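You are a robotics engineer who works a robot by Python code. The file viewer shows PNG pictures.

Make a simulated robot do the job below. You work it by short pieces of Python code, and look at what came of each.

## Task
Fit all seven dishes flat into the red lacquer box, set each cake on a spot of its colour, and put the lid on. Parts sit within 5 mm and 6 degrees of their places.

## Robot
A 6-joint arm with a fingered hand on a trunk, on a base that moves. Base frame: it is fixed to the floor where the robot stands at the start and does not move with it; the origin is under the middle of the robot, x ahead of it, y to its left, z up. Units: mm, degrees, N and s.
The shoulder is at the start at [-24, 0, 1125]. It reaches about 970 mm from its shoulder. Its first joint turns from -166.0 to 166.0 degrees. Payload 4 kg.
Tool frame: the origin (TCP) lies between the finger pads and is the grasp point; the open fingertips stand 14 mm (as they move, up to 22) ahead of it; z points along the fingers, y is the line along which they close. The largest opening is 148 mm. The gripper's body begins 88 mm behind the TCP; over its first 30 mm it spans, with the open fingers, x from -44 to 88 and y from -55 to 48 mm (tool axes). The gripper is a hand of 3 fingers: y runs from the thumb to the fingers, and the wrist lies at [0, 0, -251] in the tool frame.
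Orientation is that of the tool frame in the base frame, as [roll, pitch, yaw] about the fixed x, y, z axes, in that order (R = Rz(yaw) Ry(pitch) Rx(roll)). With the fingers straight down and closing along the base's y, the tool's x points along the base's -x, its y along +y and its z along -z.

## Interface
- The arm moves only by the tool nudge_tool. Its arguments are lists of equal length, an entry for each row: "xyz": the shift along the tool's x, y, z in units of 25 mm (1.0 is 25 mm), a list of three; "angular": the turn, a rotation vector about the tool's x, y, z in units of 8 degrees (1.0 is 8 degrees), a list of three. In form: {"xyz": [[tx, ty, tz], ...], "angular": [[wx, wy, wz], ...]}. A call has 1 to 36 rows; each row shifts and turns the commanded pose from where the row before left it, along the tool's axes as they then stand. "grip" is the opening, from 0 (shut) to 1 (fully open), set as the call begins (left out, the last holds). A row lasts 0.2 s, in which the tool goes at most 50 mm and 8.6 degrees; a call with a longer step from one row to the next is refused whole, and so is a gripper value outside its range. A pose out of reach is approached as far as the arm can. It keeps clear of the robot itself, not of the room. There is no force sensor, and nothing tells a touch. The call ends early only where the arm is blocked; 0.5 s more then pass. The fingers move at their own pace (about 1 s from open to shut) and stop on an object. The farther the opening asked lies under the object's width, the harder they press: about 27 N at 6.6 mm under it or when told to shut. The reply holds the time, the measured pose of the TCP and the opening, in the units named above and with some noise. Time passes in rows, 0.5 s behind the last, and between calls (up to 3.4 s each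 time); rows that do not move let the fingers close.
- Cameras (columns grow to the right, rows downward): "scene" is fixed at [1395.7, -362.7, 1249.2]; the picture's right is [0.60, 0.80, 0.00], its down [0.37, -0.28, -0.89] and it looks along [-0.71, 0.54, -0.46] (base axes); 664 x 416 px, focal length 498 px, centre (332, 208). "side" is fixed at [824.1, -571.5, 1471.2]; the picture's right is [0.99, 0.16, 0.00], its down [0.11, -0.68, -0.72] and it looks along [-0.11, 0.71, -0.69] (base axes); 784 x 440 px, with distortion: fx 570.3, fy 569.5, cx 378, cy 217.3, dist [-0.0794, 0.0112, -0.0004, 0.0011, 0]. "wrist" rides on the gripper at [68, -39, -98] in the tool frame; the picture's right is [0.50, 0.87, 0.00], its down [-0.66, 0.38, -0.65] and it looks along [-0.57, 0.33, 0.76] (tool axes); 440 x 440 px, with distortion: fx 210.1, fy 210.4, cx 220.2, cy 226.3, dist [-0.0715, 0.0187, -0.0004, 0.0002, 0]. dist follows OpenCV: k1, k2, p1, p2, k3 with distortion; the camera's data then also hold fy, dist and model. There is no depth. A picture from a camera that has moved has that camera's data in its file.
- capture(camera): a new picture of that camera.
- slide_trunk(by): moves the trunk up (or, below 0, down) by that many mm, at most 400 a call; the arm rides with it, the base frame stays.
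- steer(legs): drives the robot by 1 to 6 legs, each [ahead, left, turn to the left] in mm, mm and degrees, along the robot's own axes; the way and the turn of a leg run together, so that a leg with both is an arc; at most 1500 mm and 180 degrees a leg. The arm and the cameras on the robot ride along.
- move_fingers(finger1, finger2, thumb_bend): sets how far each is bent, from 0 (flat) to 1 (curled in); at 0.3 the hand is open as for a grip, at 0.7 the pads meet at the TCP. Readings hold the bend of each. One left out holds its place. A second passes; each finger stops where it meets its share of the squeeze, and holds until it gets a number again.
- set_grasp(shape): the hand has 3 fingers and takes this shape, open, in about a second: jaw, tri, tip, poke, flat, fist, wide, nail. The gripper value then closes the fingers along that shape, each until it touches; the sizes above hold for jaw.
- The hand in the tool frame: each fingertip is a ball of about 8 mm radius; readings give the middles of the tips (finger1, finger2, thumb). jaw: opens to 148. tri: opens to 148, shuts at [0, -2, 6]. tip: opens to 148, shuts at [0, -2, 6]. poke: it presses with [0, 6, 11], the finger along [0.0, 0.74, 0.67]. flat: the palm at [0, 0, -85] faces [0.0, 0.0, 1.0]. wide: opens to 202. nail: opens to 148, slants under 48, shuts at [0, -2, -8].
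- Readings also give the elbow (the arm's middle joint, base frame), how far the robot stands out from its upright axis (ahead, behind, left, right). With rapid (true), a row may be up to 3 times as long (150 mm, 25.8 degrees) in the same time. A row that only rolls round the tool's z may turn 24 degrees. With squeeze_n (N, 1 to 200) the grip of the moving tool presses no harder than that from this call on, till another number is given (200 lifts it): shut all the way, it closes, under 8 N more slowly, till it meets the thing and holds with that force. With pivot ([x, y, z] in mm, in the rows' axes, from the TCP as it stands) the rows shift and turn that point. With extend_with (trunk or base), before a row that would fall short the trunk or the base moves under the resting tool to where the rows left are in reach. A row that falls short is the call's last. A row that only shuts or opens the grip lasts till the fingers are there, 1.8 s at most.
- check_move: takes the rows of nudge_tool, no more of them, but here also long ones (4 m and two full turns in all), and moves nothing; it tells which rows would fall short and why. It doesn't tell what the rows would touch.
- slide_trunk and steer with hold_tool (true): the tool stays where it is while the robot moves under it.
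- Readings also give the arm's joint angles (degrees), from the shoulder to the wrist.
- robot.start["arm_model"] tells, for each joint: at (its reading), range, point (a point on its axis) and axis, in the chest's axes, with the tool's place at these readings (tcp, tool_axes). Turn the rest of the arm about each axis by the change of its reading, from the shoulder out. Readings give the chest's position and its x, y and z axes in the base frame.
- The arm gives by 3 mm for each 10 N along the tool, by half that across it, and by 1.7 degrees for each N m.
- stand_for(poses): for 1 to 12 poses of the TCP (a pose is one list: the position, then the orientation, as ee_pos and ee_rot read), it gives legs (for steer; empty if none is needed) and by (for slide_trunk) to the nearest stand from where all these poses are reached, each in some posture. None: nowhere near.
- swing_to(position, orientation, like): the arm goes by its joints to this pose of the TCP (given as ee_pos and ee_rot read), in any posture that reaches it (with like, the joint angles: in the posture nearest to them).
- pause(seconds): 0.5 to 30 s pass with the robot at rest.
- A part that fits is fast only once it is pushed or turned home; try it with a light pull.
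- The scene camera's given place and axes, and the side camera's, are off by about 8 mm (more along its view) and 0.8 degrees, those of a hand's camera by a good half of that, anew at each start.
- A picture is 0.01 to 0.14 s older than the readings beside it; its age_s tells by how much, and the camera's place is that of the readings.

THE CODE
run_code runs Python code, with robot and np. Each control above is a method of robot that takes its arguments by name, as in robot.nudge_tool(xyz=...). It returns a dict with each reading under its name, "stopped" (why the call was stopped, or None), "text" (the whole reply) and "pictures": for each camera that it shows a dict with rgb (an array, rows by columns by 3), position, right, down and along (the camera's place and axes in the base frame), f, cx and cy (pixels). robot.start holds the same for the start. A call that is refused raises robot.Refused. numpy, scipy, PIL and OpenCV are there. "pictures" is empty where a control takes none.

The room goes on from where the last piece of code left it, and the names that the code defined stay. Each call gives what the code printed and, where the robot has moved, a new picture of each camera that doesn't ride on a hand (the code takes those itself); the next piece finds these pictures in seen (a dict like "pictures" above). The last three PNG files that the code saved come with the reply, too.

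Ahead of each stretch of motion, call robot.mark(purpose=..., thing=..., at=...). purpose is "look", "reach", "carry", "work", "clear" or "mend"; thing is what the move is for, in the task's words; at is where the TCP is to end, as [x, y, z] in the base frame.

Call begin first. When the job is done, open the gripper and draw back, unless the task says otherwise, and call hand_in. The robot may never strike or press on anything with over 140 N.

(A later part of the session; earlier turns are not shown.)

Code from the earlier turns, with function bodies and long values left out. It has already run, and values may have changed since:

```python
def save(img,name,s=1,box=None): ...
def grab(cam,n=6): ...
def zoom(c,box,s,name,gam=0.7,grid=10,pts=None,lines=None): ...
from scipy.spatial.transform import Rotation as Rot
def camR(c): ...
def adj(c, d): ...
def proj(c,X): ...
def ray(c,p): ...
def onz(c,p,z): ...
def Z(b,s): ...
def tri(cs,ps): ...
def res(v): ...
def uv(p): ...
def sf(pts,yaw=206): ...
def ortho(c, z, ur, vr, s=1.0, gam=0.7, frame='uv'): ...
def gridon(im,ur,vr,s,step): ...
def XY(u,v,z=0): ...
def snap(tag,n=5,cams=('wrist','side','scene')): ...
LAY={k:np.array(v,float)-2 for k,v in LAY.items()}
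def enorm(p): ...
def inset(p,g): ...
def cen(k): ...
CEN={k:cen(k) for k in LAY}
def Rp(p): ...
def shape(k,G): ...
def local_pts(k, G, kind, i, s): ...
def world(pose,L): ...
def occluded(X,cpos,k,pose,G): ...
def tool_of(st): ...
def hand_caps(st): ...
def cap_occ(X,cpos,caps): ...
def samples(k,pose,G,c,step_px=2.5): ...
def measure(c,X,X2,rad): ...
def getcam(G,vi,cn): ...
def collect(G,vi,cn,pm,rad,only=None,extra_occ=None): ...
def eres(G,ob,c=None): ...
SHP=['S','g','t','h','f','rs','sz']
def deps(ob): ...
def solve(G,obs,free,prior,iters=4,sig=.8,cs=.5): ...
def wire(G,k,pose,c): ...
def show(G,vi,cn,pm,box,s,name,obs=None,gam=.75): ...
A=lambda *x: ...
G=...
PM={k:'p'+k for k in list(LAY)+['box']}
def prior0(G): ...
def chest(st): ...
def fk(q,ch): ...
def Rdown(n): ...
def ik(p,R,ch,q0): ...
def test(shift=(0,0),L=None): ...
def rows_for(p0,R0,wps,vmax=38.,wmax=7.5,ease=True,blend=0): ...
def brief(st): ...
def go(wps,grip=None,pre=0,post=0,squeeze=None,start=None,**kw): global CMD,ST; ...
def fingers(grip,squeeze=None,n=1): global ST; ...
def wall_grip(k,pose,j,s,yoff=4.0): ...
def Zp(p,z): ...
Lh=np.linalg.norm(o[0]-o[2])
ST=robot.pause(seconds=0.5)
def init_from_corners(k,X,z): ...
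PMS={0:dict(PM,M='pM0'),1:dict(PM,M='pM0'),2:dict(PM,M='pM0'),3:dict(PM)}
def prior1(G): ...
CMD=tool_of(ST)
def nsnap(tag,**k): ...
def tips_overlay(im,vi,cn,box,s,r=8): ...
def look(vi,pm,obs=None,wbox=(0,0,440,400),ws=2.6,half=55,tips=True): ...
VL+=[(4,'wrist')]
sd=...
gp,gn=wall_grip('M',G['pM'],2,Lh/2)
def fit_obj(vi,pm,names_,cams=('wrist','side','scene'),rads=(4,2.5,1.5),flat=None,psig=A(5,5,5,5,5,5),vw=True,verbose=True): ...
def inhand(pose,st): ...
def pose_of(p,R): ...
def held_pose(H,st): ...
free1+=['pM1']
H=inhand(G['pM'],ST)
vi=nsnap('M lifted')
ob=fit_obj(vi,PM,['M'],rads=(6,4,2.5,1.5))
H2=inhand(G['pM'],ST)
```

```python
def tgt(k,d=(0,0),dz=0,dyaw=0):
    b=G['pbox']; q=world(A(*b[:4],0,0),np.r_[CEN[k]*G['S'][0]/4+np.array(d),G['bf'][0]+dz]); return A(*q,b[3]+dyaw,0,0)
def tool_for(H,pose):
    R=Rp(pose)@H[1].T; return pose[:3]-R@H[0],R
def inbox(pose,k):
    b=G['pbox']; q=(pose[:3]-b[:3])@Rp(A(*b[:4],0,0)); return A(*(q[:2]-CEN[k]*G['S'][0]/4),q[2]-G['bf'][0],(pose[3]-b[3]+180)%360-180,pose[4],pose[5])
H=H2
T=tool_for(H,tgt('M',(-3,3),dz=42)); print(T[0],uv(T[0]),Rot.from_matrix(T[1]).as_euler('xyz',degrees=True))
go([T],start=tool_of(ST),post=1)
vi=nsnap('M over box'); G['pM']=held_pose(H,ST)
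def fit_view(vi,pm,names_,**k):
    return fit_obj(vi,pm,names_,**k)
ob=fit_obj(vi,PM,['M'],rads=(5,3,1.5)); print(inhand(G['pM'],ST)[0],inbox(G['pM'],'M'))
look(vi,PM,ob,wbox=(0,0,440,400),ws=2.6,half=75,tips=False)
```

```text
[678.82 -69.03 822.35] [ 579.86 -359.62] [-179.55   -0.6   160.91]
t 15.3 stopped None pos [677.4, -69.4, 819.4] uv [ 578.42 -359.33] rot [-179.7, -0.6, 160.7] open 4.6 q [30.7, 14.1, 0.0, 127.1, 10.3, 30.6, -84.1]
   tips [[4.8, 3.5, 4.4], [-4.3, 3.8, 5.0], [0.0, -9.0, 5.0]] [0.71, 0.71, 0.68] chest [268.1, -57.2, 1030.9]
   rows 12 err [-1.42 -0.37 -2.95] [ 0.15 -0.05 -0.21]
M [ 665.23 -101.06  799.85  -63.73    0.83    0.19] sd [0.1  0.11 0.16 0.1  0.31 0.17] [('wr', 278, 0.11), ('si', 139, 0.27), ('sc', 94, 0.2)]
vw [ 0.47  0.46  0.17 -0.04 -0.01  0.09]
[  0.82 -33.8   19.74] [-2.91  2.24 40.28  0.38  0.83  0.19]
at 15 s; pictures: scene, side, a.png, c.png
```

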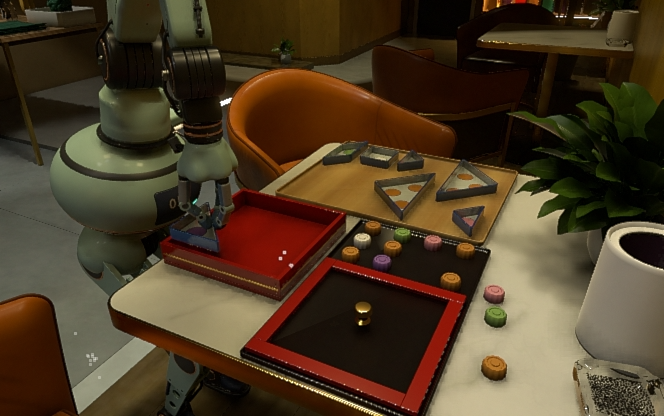

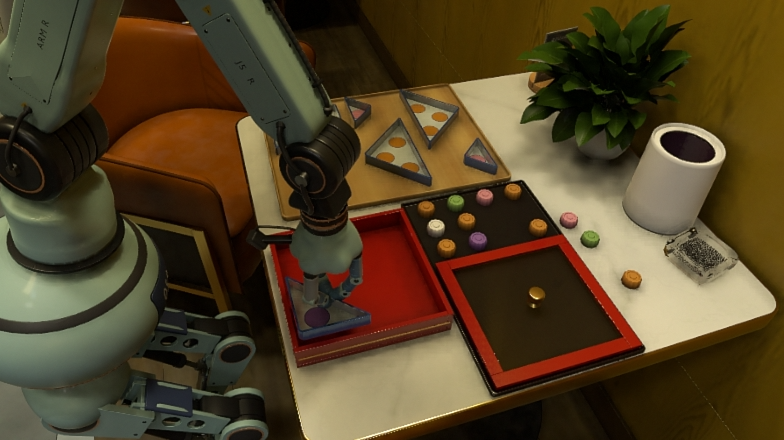

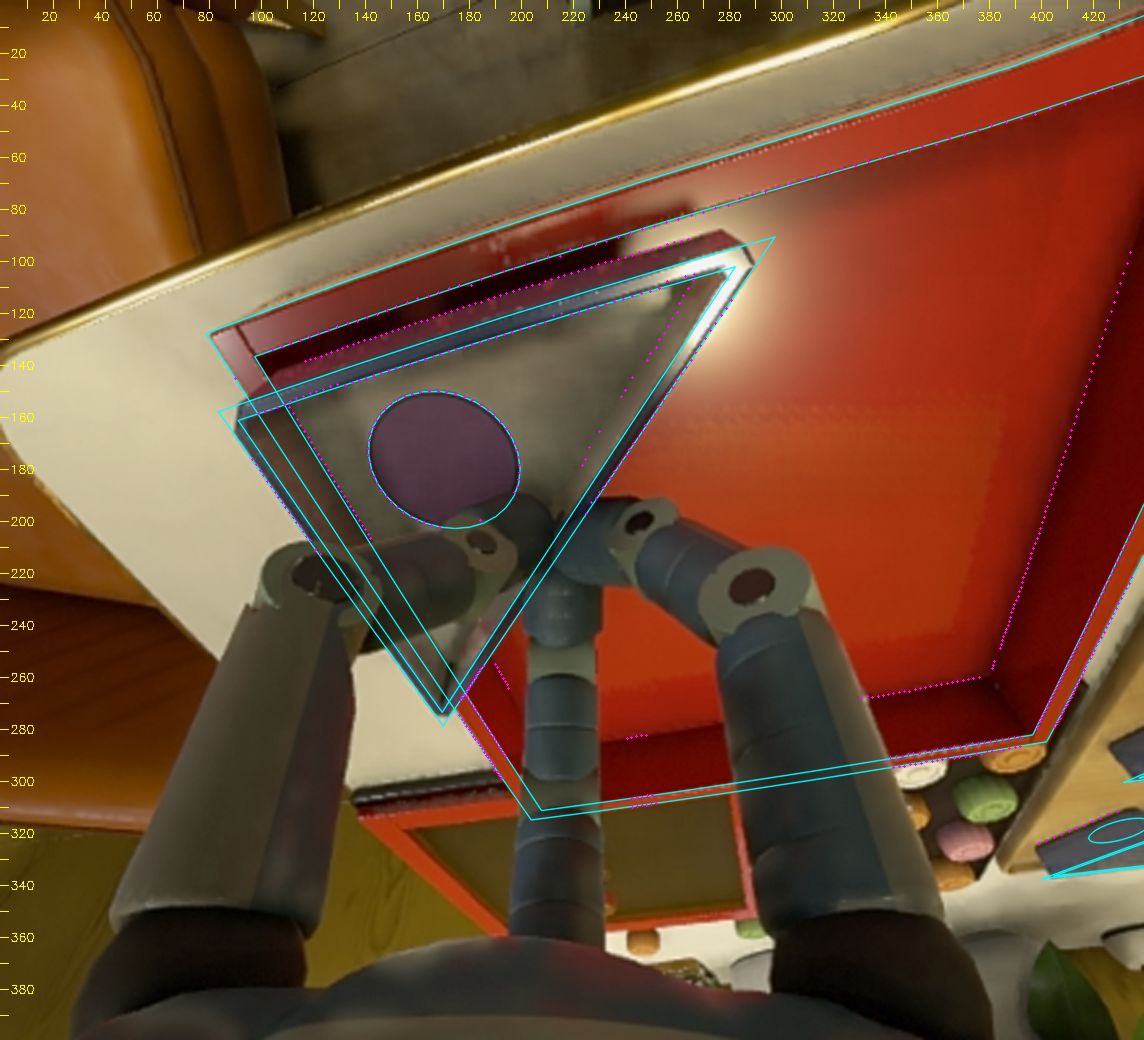

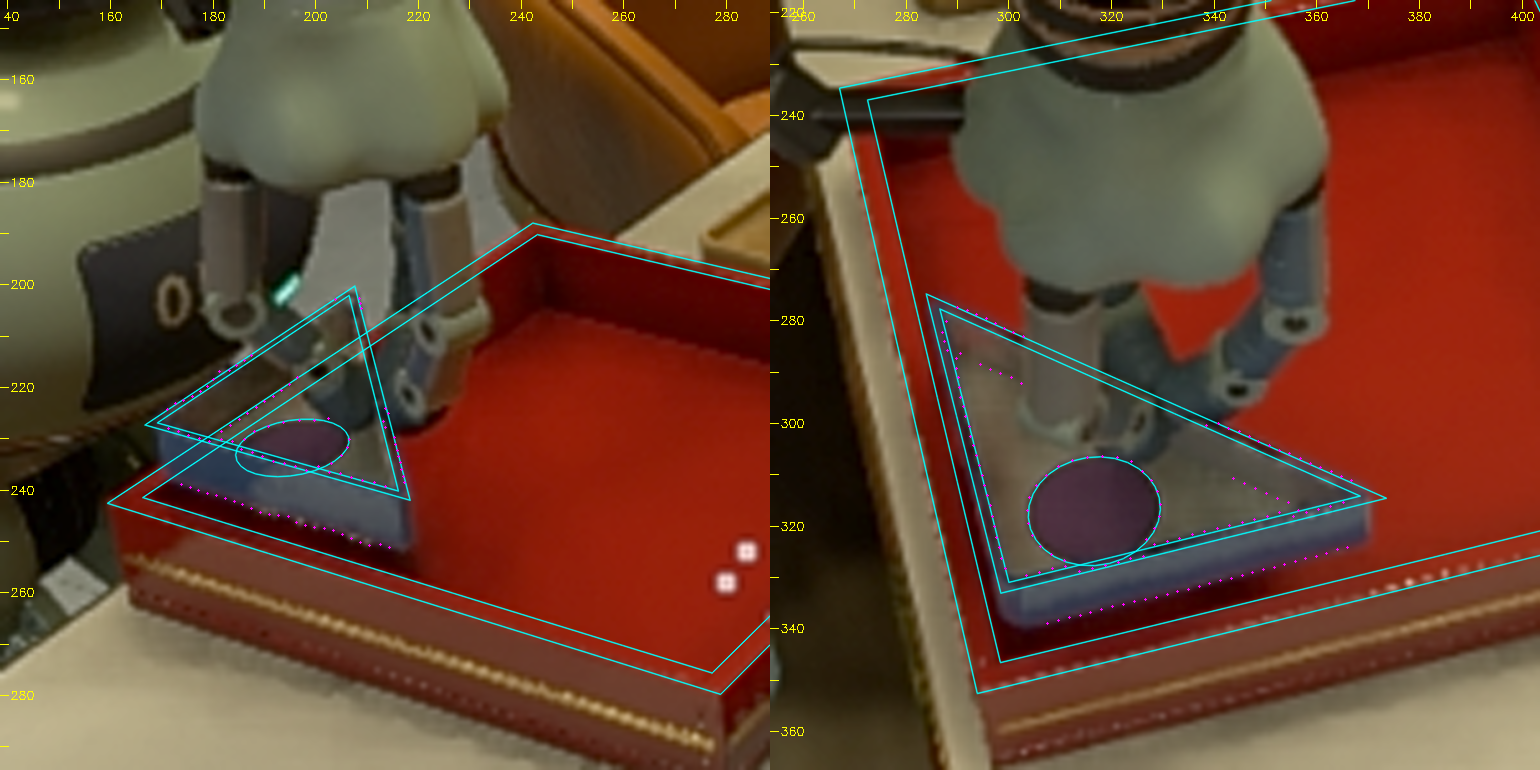

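```python
G['pM7']=G['pM'].copy(); G['pM']=G['pM1'].copy()
PMS[7]=dict(PM,M='pM7'); VL+=[(7,'wrist'),(7,'side'),(7,'scene')]
G['pM6']=A(614.92,261.75,806.44,1.98,.82,-.14); PMS[6]=dict(PM,M='pM6'); VL+=[(6,'wrist'),(6,'side'),(6,'scene')]
G['pM5']=A(615.78,262.01,758.26,1.83,1.15,-.07); PMS[5]=dict(PM,M='pM5'); VL+=[(5,'wrist'),(5,'side')]
free2=[f for f in free1 if f!='pM']+['pM5','pM6','pM7','vw5','vw6','vw7']
def prior2(G):
    r=[G['calside']/A(5,5,8,.5,.5,.5),G['calscene']/A(5,5,8,.5,.5,.5),G['calwrist']/A(3,3,4,.3,.3,.3)]
    for n in G:
        if n.startswith('vw'): r.append(G[n]/A(.45,.45,.45,.08,.08,.08))
    for n in ['p'+k for k in LAY if k!='M']+['pM0','pM1']:
        p=G[n]; r.append(A(p[2]-G['zt'][0],p[4],p[5])/.02)
    for k in LAY: r.append(G['dg'+k]/.1)
    r.append(G['pbox'][4:]/.02); r.append((G['sz']-.3)/.3); r.append((G['zt']-758.2)/1.)
    return np.concatenate(r)
for rad in(1.5,1.3):
    OB=sum([collect(G,v,cn,PMS[v],rad) for v,cn in VL],[])
    sd=solve(G,OB,free2,prior2,2)
for f in free2: print(f,G[f],sd[f])
G['pM']=G['pM7'].copy(); print(inbox(G['pM'],'M'))
```

```text
S [220.77] [1.1]
g [0.81] [0.17]
t [2.79] [0.06]
h [20.23] [0.09]
f [2.07] [0.09]
rs [18.46] [0.05]
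sz [0.38] [0.12]
bo [118.57] [0.18]
bi [110.68] [0.17]
bh [40.49] [0.12]
bf [7.27] [0.14]
calside [ 0.74 -4.2   1.78 -0.49  0.12 -0.4 ] [1.37 0.98 1.76 0.03 0.07 0.07]
calscene [-1.81  7.47  8.73 -0.49  0.22  0.32] [1.86 1.02 1.93 0.03 0.09 0.05]
calwrist [ 4.58 -0.31 -5.95 -0.56 -0.23  0.21] [0.57 0.76 0.81 0.04 0.07 0.08]
zt [758.19] [0.93]
pbox [700.    -0.39 752.31 -64.11  -0.01  -0.02] [0.64 0.72 0.94 0.1  0.02 0.02]
pLB [779.01 490.35 758.18  24.48   0.    -0.  ] [1.03 0.87 0.93 0.12 0.02 0.02]
dgLB [-0.03] [0.07]
spLB [-20.8   43.79  17.21  -0.51 -20.85 -44.47] [0.32 0.41 0.31 0.4  0.4  0.44]
pLA [714.23 339.67 758.2  -65.58   0.    -0.  ] [0.81 0.71 0.93 0.11 0.02 0.02]
dgLA [0.04] [0.07]
spLA [-43.86  20.46  -0.06 -17.57  44.11  20.55] [0.28 0.24 0.29 0.25 0.22 0.23]
dgM [0.08] [0.05]
spM [-0.14  0.08] [0.07 0.08]
pSA [617.1  477.02 758.19 -65.27   0.     0.  ] [0.88 0.75 0.93 0.28 0.02 0.02]
dgSA [0.03] [0.08]
spSA [-0.93  0.24] [0.64 0.71]
pSB [880.83 354.81 758.18  24.5    0.     0.  ] [1.01 0.92 0.93 0.23 0.02 0.02]
dgSB [-0.11] [0.08]
spSB [2.03 0.74] [0.54 0.52]
pQ [544.69 432.84 758.19  69.48   0.     0.  ] [0.78 0.65 0.93 0.32 0.02 0.02]
dgQ [-0.05] [0.07]
spQ [-1.97 -0.39] [0.41 0.42]
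pP [471.12 385.63 758.19  24.53   0.     0.  ] [0.68 0.59 0.93 0.12 0.02 0.02]
dgP [0.03] [0.06]
spP [  0.07  24.62  -0.12 -25.04] [0.15 0.27 0.16 0.27]
vw0 [ 0.02 -0.01 -0.35 -0.03  0.01 -0.04] [0.41 0.38 0.4  0.05 0.06 0.05]
vw1 [ 0.26 -0.21  0.24  0.    0.09  0.02] [0.35 0.35 0.28 0.05 0.05 0.04]
vw2 [-0.32  0.35  0.16  0.04  0.   -0.02] [0.31 0.3  0.23 0.05 0.05 0.04]
pM0 [593.46 212.2  758.19  12.11   0.     0.  ] [0.61 0.58 0.93 0.17 0.02 0.02]
vw3 [-0.15 -0.15  0.43  0.08  0.06  0.02] [0.33 0.29 0.26 0.05 0.05 0.05]
vw4 [ 0.62  0.01  0.04 -0.01 -0.04 -0.01] [0.27 0.25 0.23 0.05 0.05 0.04]
pM1 [616.03 261.33 758.19   2.16   0.     0.  ] [0.65 0.6  0.93 0.12 0.02 0.02]
pM5 [615.02 261.71 758.28   1.85   0.88  -0.16] [0.66 0.62 0.95 0.15 0.24 0.34]
pM6 [614.25 261.55 806.4    1.98   0.84  -0.1 ] [0.65 0.61 0.94 0.14 0.18 0.28]
pM7 [ 664.48 -101.3   799.84  -63.81    0.59    0.15] [0.66 0.73 0.95 0.13 0.32 0.19]
vw5 [-0.08  0.22  0.4  -0.04 -0.08 -0.01] [0.29 0.25 0.25 0.06 0.05 0.04]
vw6 [-0.32 -0.49 -0.92 -0.07 -0.03  0.01] [0.3  0.26 0.24 0.05 0.05 0.04]
vw7 [ 0.07  0.26 -0.07 -0.02 -0.04  0.06] [0.42 0.35 0.34 0.06 0.05 0.05]
[-2.78  2.04 40.26  0.29  0.59  0.15]
at 15 s; pictures: none, as the robot has not moved
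```

```python
def move_dish(k,poses,vmax=14,post=1,**kw):
    "take the held dish k from its fitted pose through the given poses"
    global H
    H=inhand(G['p'+k],ST)
    return go([tool_for(H,p) for p in poses],start=tool_of(ST),vmax=vmax,post=post,**kw)
def remeasure(k,tag,pm=None,extra=(),rads=(4,2.5,1.5),show_=True,**kw):
    pm=pm or PM; vi=nsnap(tag); G['p'+k]=held_pose(H,ST)
    ob=fit_obj(vi,pm,[k]+list(extra),rads=rads,**kw); print('inhand',inhand(G['p'+k],ST)[0],'inbox',inbox(G['p'+k],k))
    if show_: look(vi,pm,ob,wbox=(0,0,440,400),ws=2.6,half=75,tips=False)
    return vi,ob
move_dish('M',[tgt('M',(-2.2,2.2),dz=2.5)])
vi,ob=remeasure('M','M low')
```

```text
t 16.5 stopped None pos [676.7, -68.9, 782.9] uv [ 578.01 -358.57] rot [-179.3, -0.2, 160.8] open 4.6 q [29.8, 19.3, 0.0, 127.7, 11.7, 24.5, -85.1]
   tips [[4.8, 3.5, 4.4], [-4.3, 3.8, 5.0], [0.0, -9.0, 5.0]] [0.71, 0.71, 0.68] chest [268.0, -57.1, 1030.9]
   rows 5 err [-1.22  0.82  1.56] [ 0.08 -0.1   0.4 ]
M [ 665.29 -101.08  763.34  -63.43    0.3    -0.38] sd [0.13 0.1  0.17 0.12 0.4  0.26] [('wr', 203, 0.16), ('si', 93, 0.33), ('sc', 41, 0.18)]
vw [ 0.17  0.56 -0.31  0.03 -0.06  0.07]
inhand [  0.12 -33.9   19.97] inbox [-2.63  2.86  3.76  0.67  0.3  -0.38]
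at 17 s; pictures: scene, side, a.png, c.png
```

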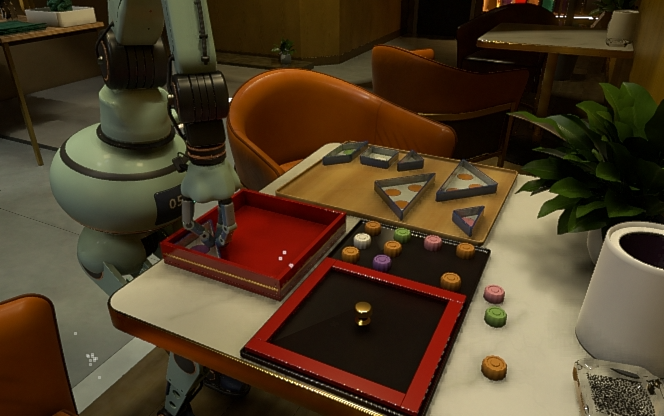

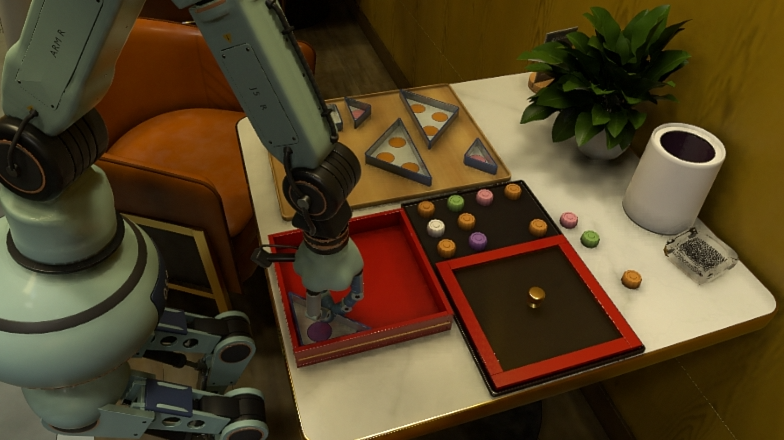

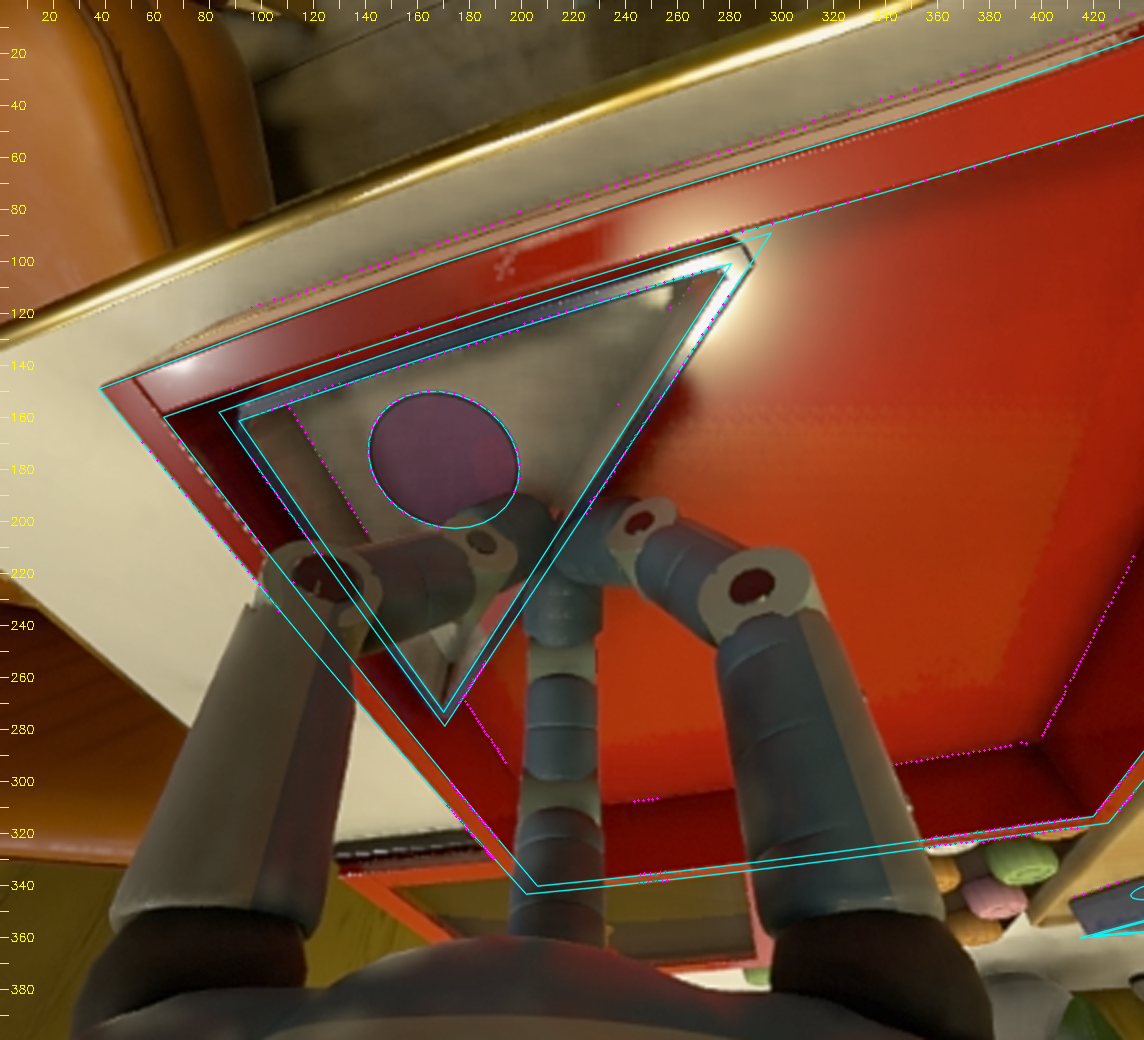

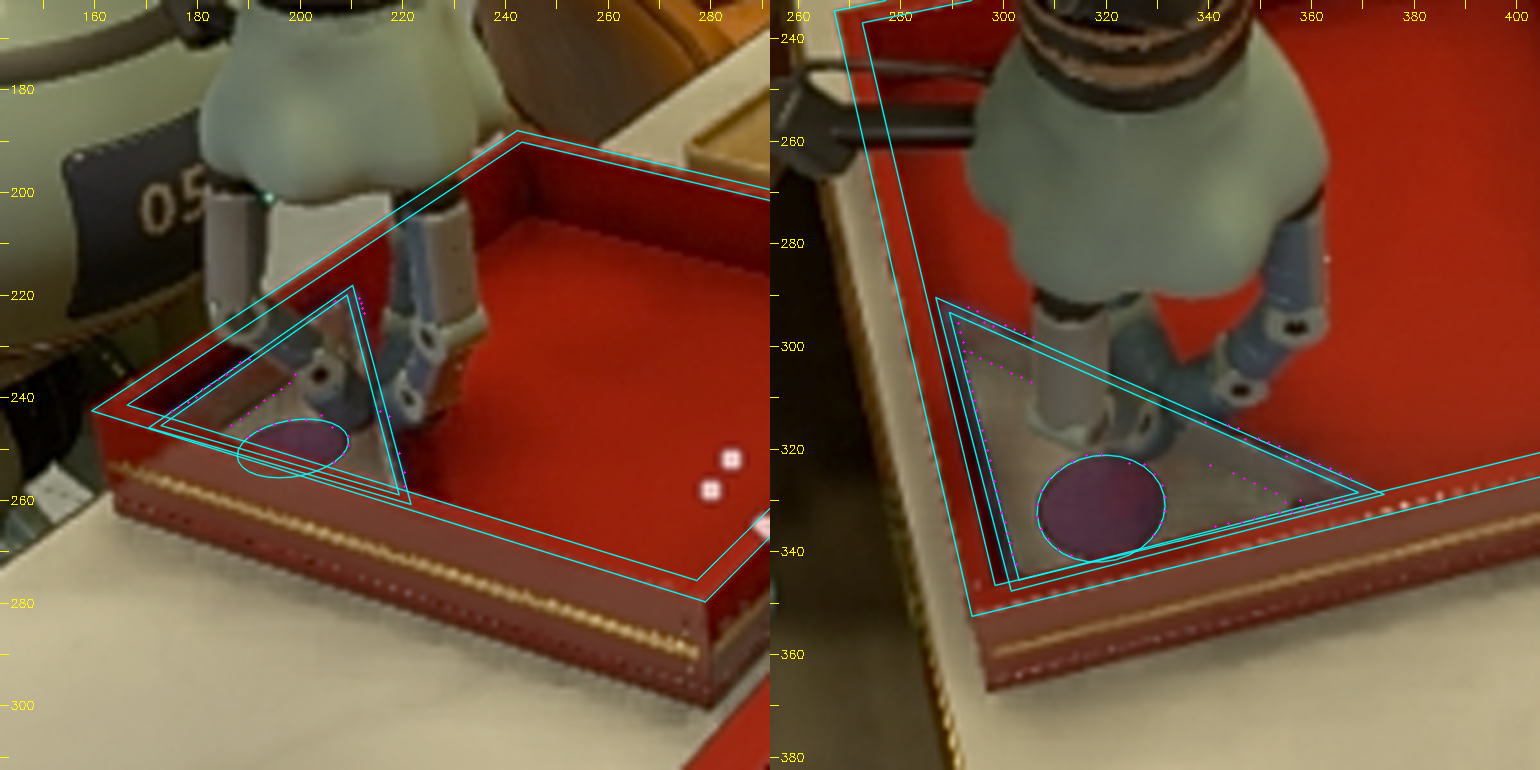

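```python
move_dish('M',[tgt('M',(1.2,-1.2),dz=1.2),tgt('M',(1.2,-1.2),dz=0)],vmax=3)
vi,ob=remeasure('M','M set',extra=['box'],flat={'box':G['pbox'][2]})
```

```text
t 17.6 stopped None pos [676.5, -74.5, 780.4] uv [ 575.38 -363.52] rot [-178.7, -0.6, 159.9] open 4.7 q [30.2, 19.8, 0.0, 127.4, 10.3, 24.7, -83.1]
   tips [[4.8, 3.5, 4.4], [-4.3, 3.8, 5.0], [0.0, -9.0, 5.0]] [0.71, 0.71, 0.68] chest [266.5, -57.7, 1030.2]
   rows 5 err [ 1.27 -0.35  1.51] [-0.13  0.19 -0.22]
M [ 664.87 -107.65  759.58  -63.42    3.63    2.15] sd [0.18 0.14 0.25 0.13 0.43 0.32] [('wr', 172, 0.23), ('si', 69, 0.35), ('sc', 38, 0.29)]
box [699.97  -0.22 752.32 -64.1    0.     0.  ] sd [0.08 0.09 0.03 0.05 0.02 0.03] [('wr', 466, 0.19), ('si', 408, 0.1), ('sc', 481, 0.1)]
vw [-0.64 -0.49 -0.16  0.06 -0.16  0.01]
inhand [ -0.69 -34.65  21.6 ] inbox [ 3.25 -0.45 -0.01  0.68  3.63  2.15]
at 18 s; pictures: scene, side, a.png, c.png
```

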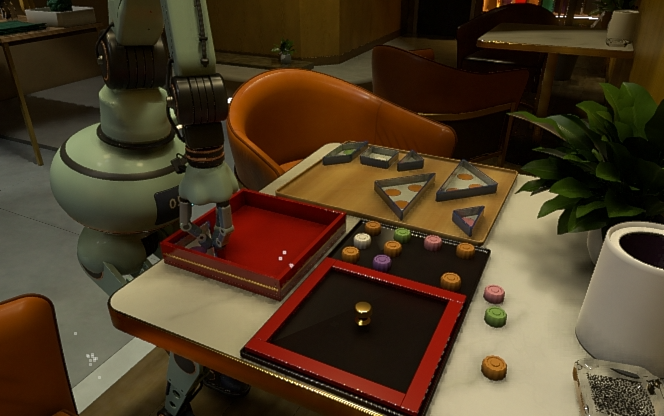

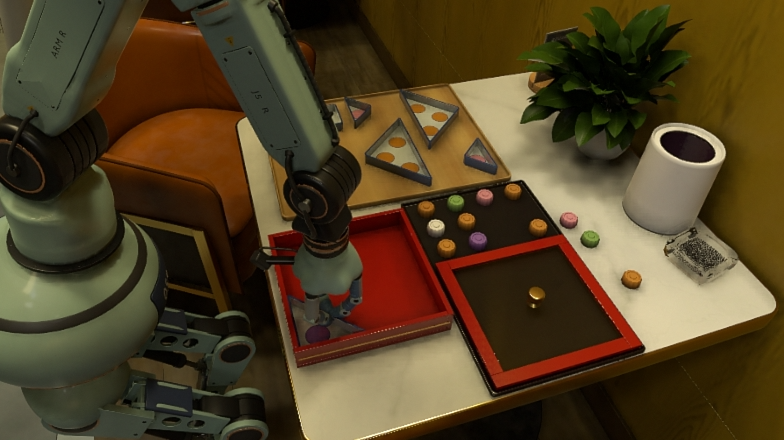

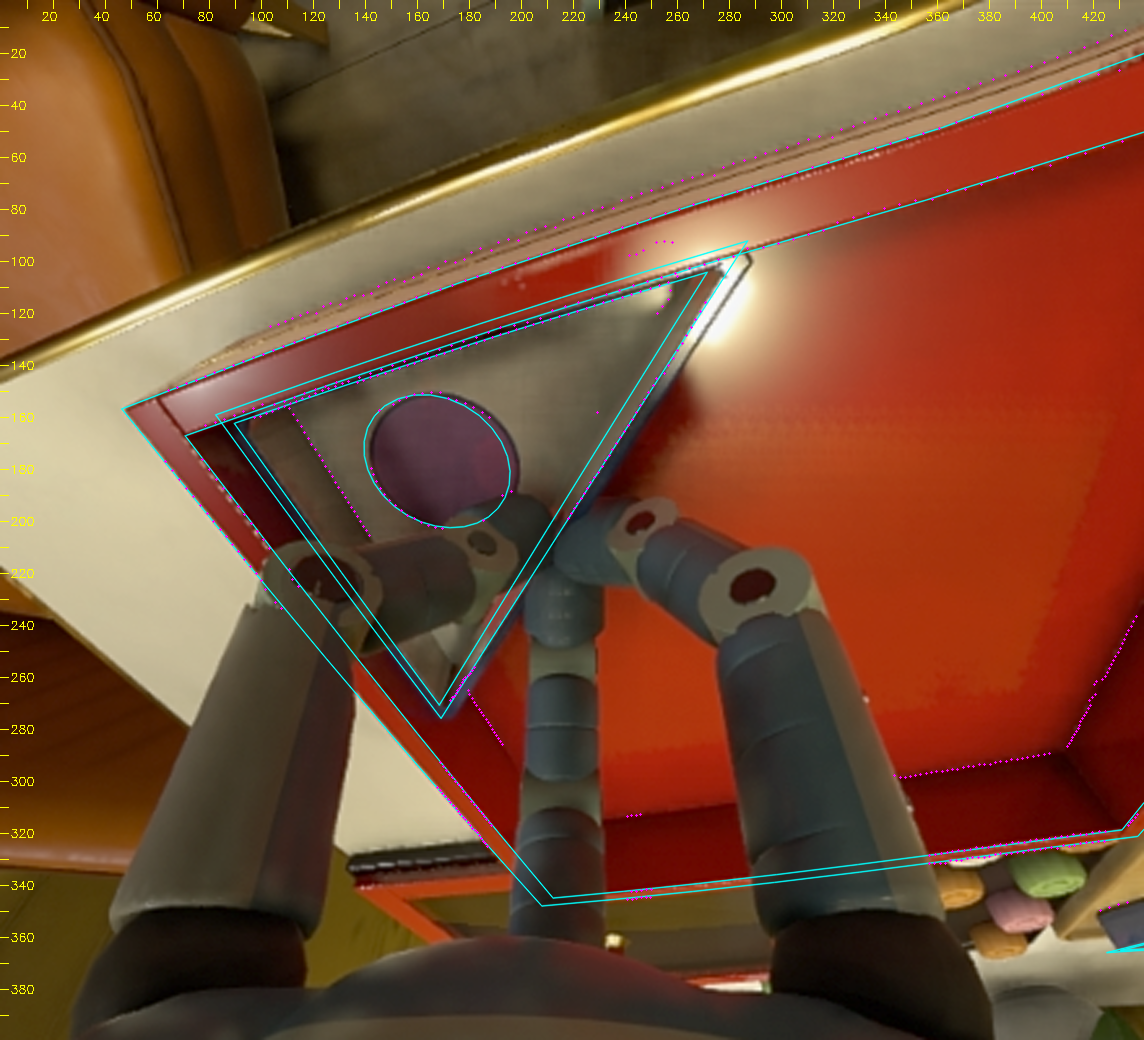

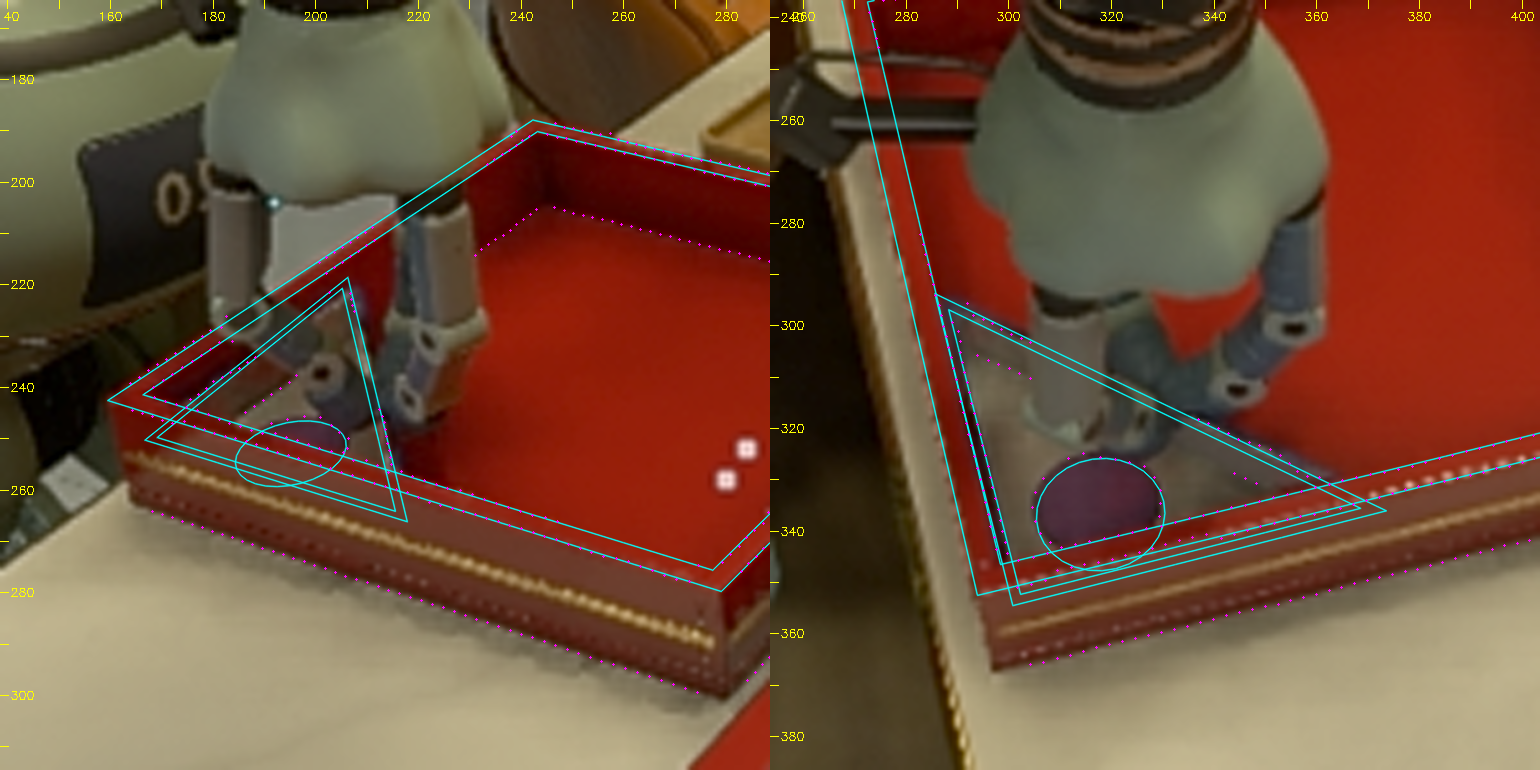

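```python
def cam_pose(vi):
    c=getcam(G,vi,'wrist'); return c['position'],camR(c)
def incam(pose,vi):
    p,R=cam_pose(vi); return R.T@(pose[:3]-p),R.T@Rp(pose)
def fromcam(Hc,vi):
    p,R=cam_pose(vi); return pose_of(p+R@Hc[0],R@Hc[1])
Hc=incam(G['pM7'],7)
G['pM']=fromcam(Hc,vi); print(inbox(G['pM'],'M'))
ob=fit_obj(vi,PM,['M'],rads=(1.5,1.2),psig=A(1,1,1,.5,.5,.5)); print(inbox(G['pM'],'M'))
look(vi,PM,ob,wbox=(30,60,330,330),ws=4,half=55,tips=False)
```

```text
[ 0.61 -1.05  2.05 -0.68 -0.41  0.43]
M [ 663.64 -105.52  761.32  -64.19   -0.46    0.07] sd [0.12 0.11 0.16 0.1  0.3  0.22] [('wr', 216, 0.09), ('si', 74, 0.13), ('sc', 36, 0.24)]
vw [-0.85 -0.59  0.02  0.04 -0.13  0.03]
[ 0.79 -0.63  1.73 -0.1  -0.46  0.07]
at 18 s; pictures: a.png, c.png
```

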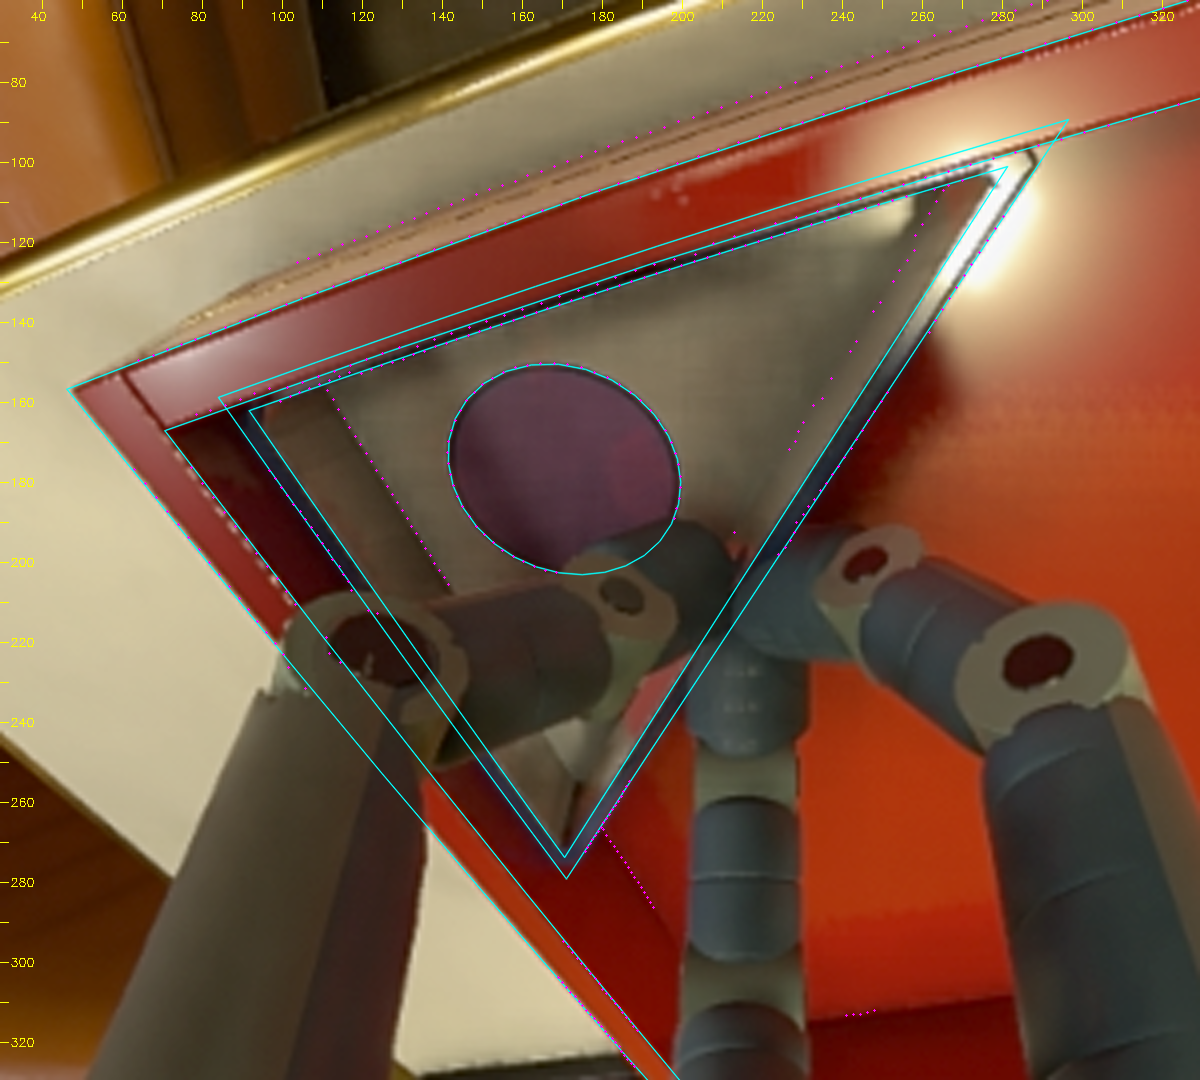

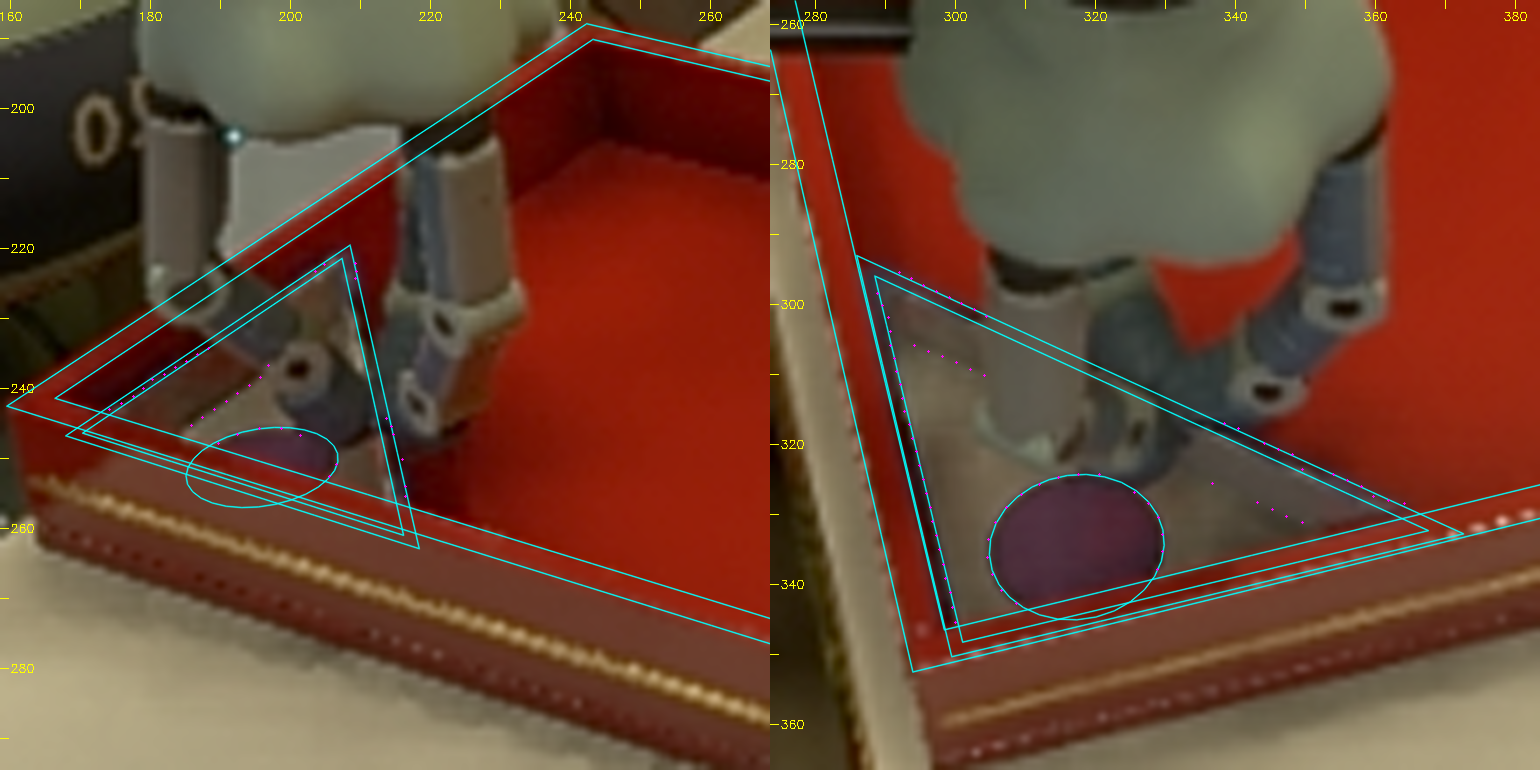

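```python
p,R=tool_of(ST)
go([(p+[0,0,-1.8],R)],start=(p,R))
gp,gn=wall_grip('LB',G['pLB'],0,78); print(gp,uv(gp),gn, np.round(ik(Zp(gp,778),Rdown(gn),chest(ST),[-19,60,0,40,0,70,60])[0]))
p,R=tool_of(ST)
robot.mark(purpose='clear',thing='medium triangle dish',at=Zp(p,822).tolist())
fingers(0.25)
```

```text
t 17.9 stopped None pos [676.6, -74.5, 780.1] uv [ 575.47 -363.56] rot [-178.7, -0.6, 159.9] open 5.0 q [30.2, 19.9, 0.0, 127.4, 10.3, 24.7, -83.1]
   tips [[4.8, 3.5, 4.4], [-3.7, 4.0, 3.8], [0.0, -9.0, 5.0]] [0.71, 0.71, 0.68] chest [266.5, -57.6, 1030.3]
   rows 1 err [0.1 0.  1.5] [0. 0. 0.]
[812.85 445.11 758.18] [925.7   43.73] -46.52285464252255 [-18.  65.   0.  31.  -3.  74.  65.]
t 19.1 stopped None pos [677.0, -74.9, 777.5] uv [ 575.65 -364.1 ] rot [-178.7, -0.6, 159.9] open 37.3 q [30.2, 20.3, 0.0, 127.3, 10.2, 24.2, -83.1]
   tips [[22.1, 12.6, 6.5], [-23.3, 12.9, 6.4], [-0.1, -27.5, 5.9]] [0.6, 0.6, 0.6] chest [266.8, -57.9, 1030.2]
at 19 s; pictures: scene, side
```

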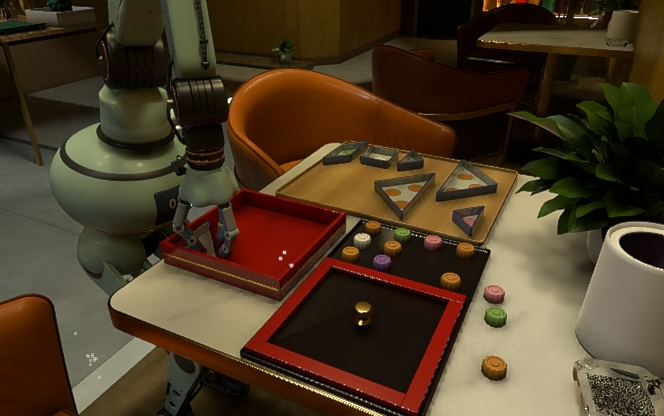

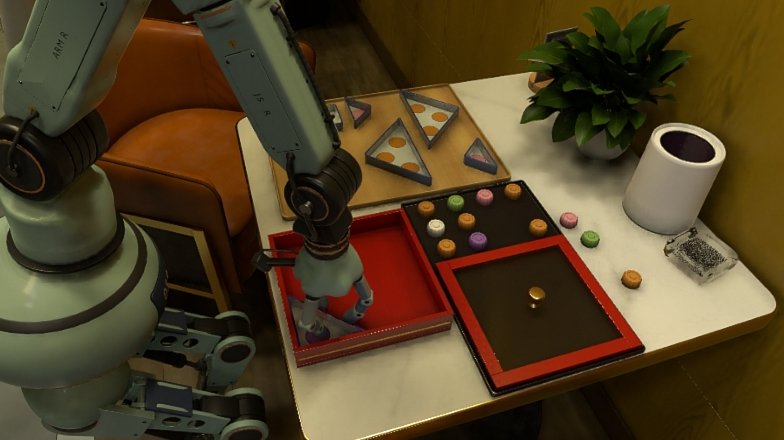

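```python
p,R=tool_of(ST)
robot.mark(purpose='reach',thing='large triangle dish',at=Zp(gp,778).tolist())
go([(Zp(p,812),R,20),(Zp(p+(gp-p)*.06,826),Rdown(40),25),(Zp(gp+(p-gp)*.08,822),Rdown(gn+5)),(Zp(gp,806),Rdown(gn),22)],start=(p,R),post=2)
vi=nsnap('LB hover'); G['pM'][2]=760.5; G['pM'][4:]=0
ob=fit_obj(vi,PM,['M','LB'],rads=(3,1.5),flat={'LB':G['zt'][0]},psig=A(3,3,3,3,.1,.1)); print(inbox(G['pM'],'M'))
look(vi,PM,ob,half=60,tips=False)
```

```text
t 23.4 stopped None pos [812.6, 444.5, 804.9] uv [925.22  43.29] rot [179.8, 0.0, 69.6] open 37.1 q [-17.9, 61.8, 0.0, 32.0, -3.6, 75.8, 64.7]
   tips [[22.1, 12.6, 6.5], [-23.3, 12.9, 6.4], [-0.1, -27.5, 5.9]] [0.6, 0.6, 0.6] chest [266.8, -57.9, 1030.2]
   rows 21 err [-0.25 -0.61 -1.1 ] [-0.07 -0.19  0.12]
M [ 663.22 -104.96  760.26  -64.01   -0.01    0.01] sd [0.29 0.27 0.32 0.22 0.1  0.1 ] [('si', 112, 0.13), ('sc', 76, 0.19)]
LB [779.11 490.53 758.18  24.51   0.    -0.  ] sd [0.11 0.16 0.03 0.07 0.03 0.03] [('wr', 408, 0.22), ('si', 157, 0.12), ('sc', 115, 0.15)]
vw [-0.07  0.24  0.01  0.04  0.01  0.01]
[ 0.1  -0.76  0.67  0.09 -0.01  0.01]
at 23 s; pictures: scene, side, a.png, c.png
```

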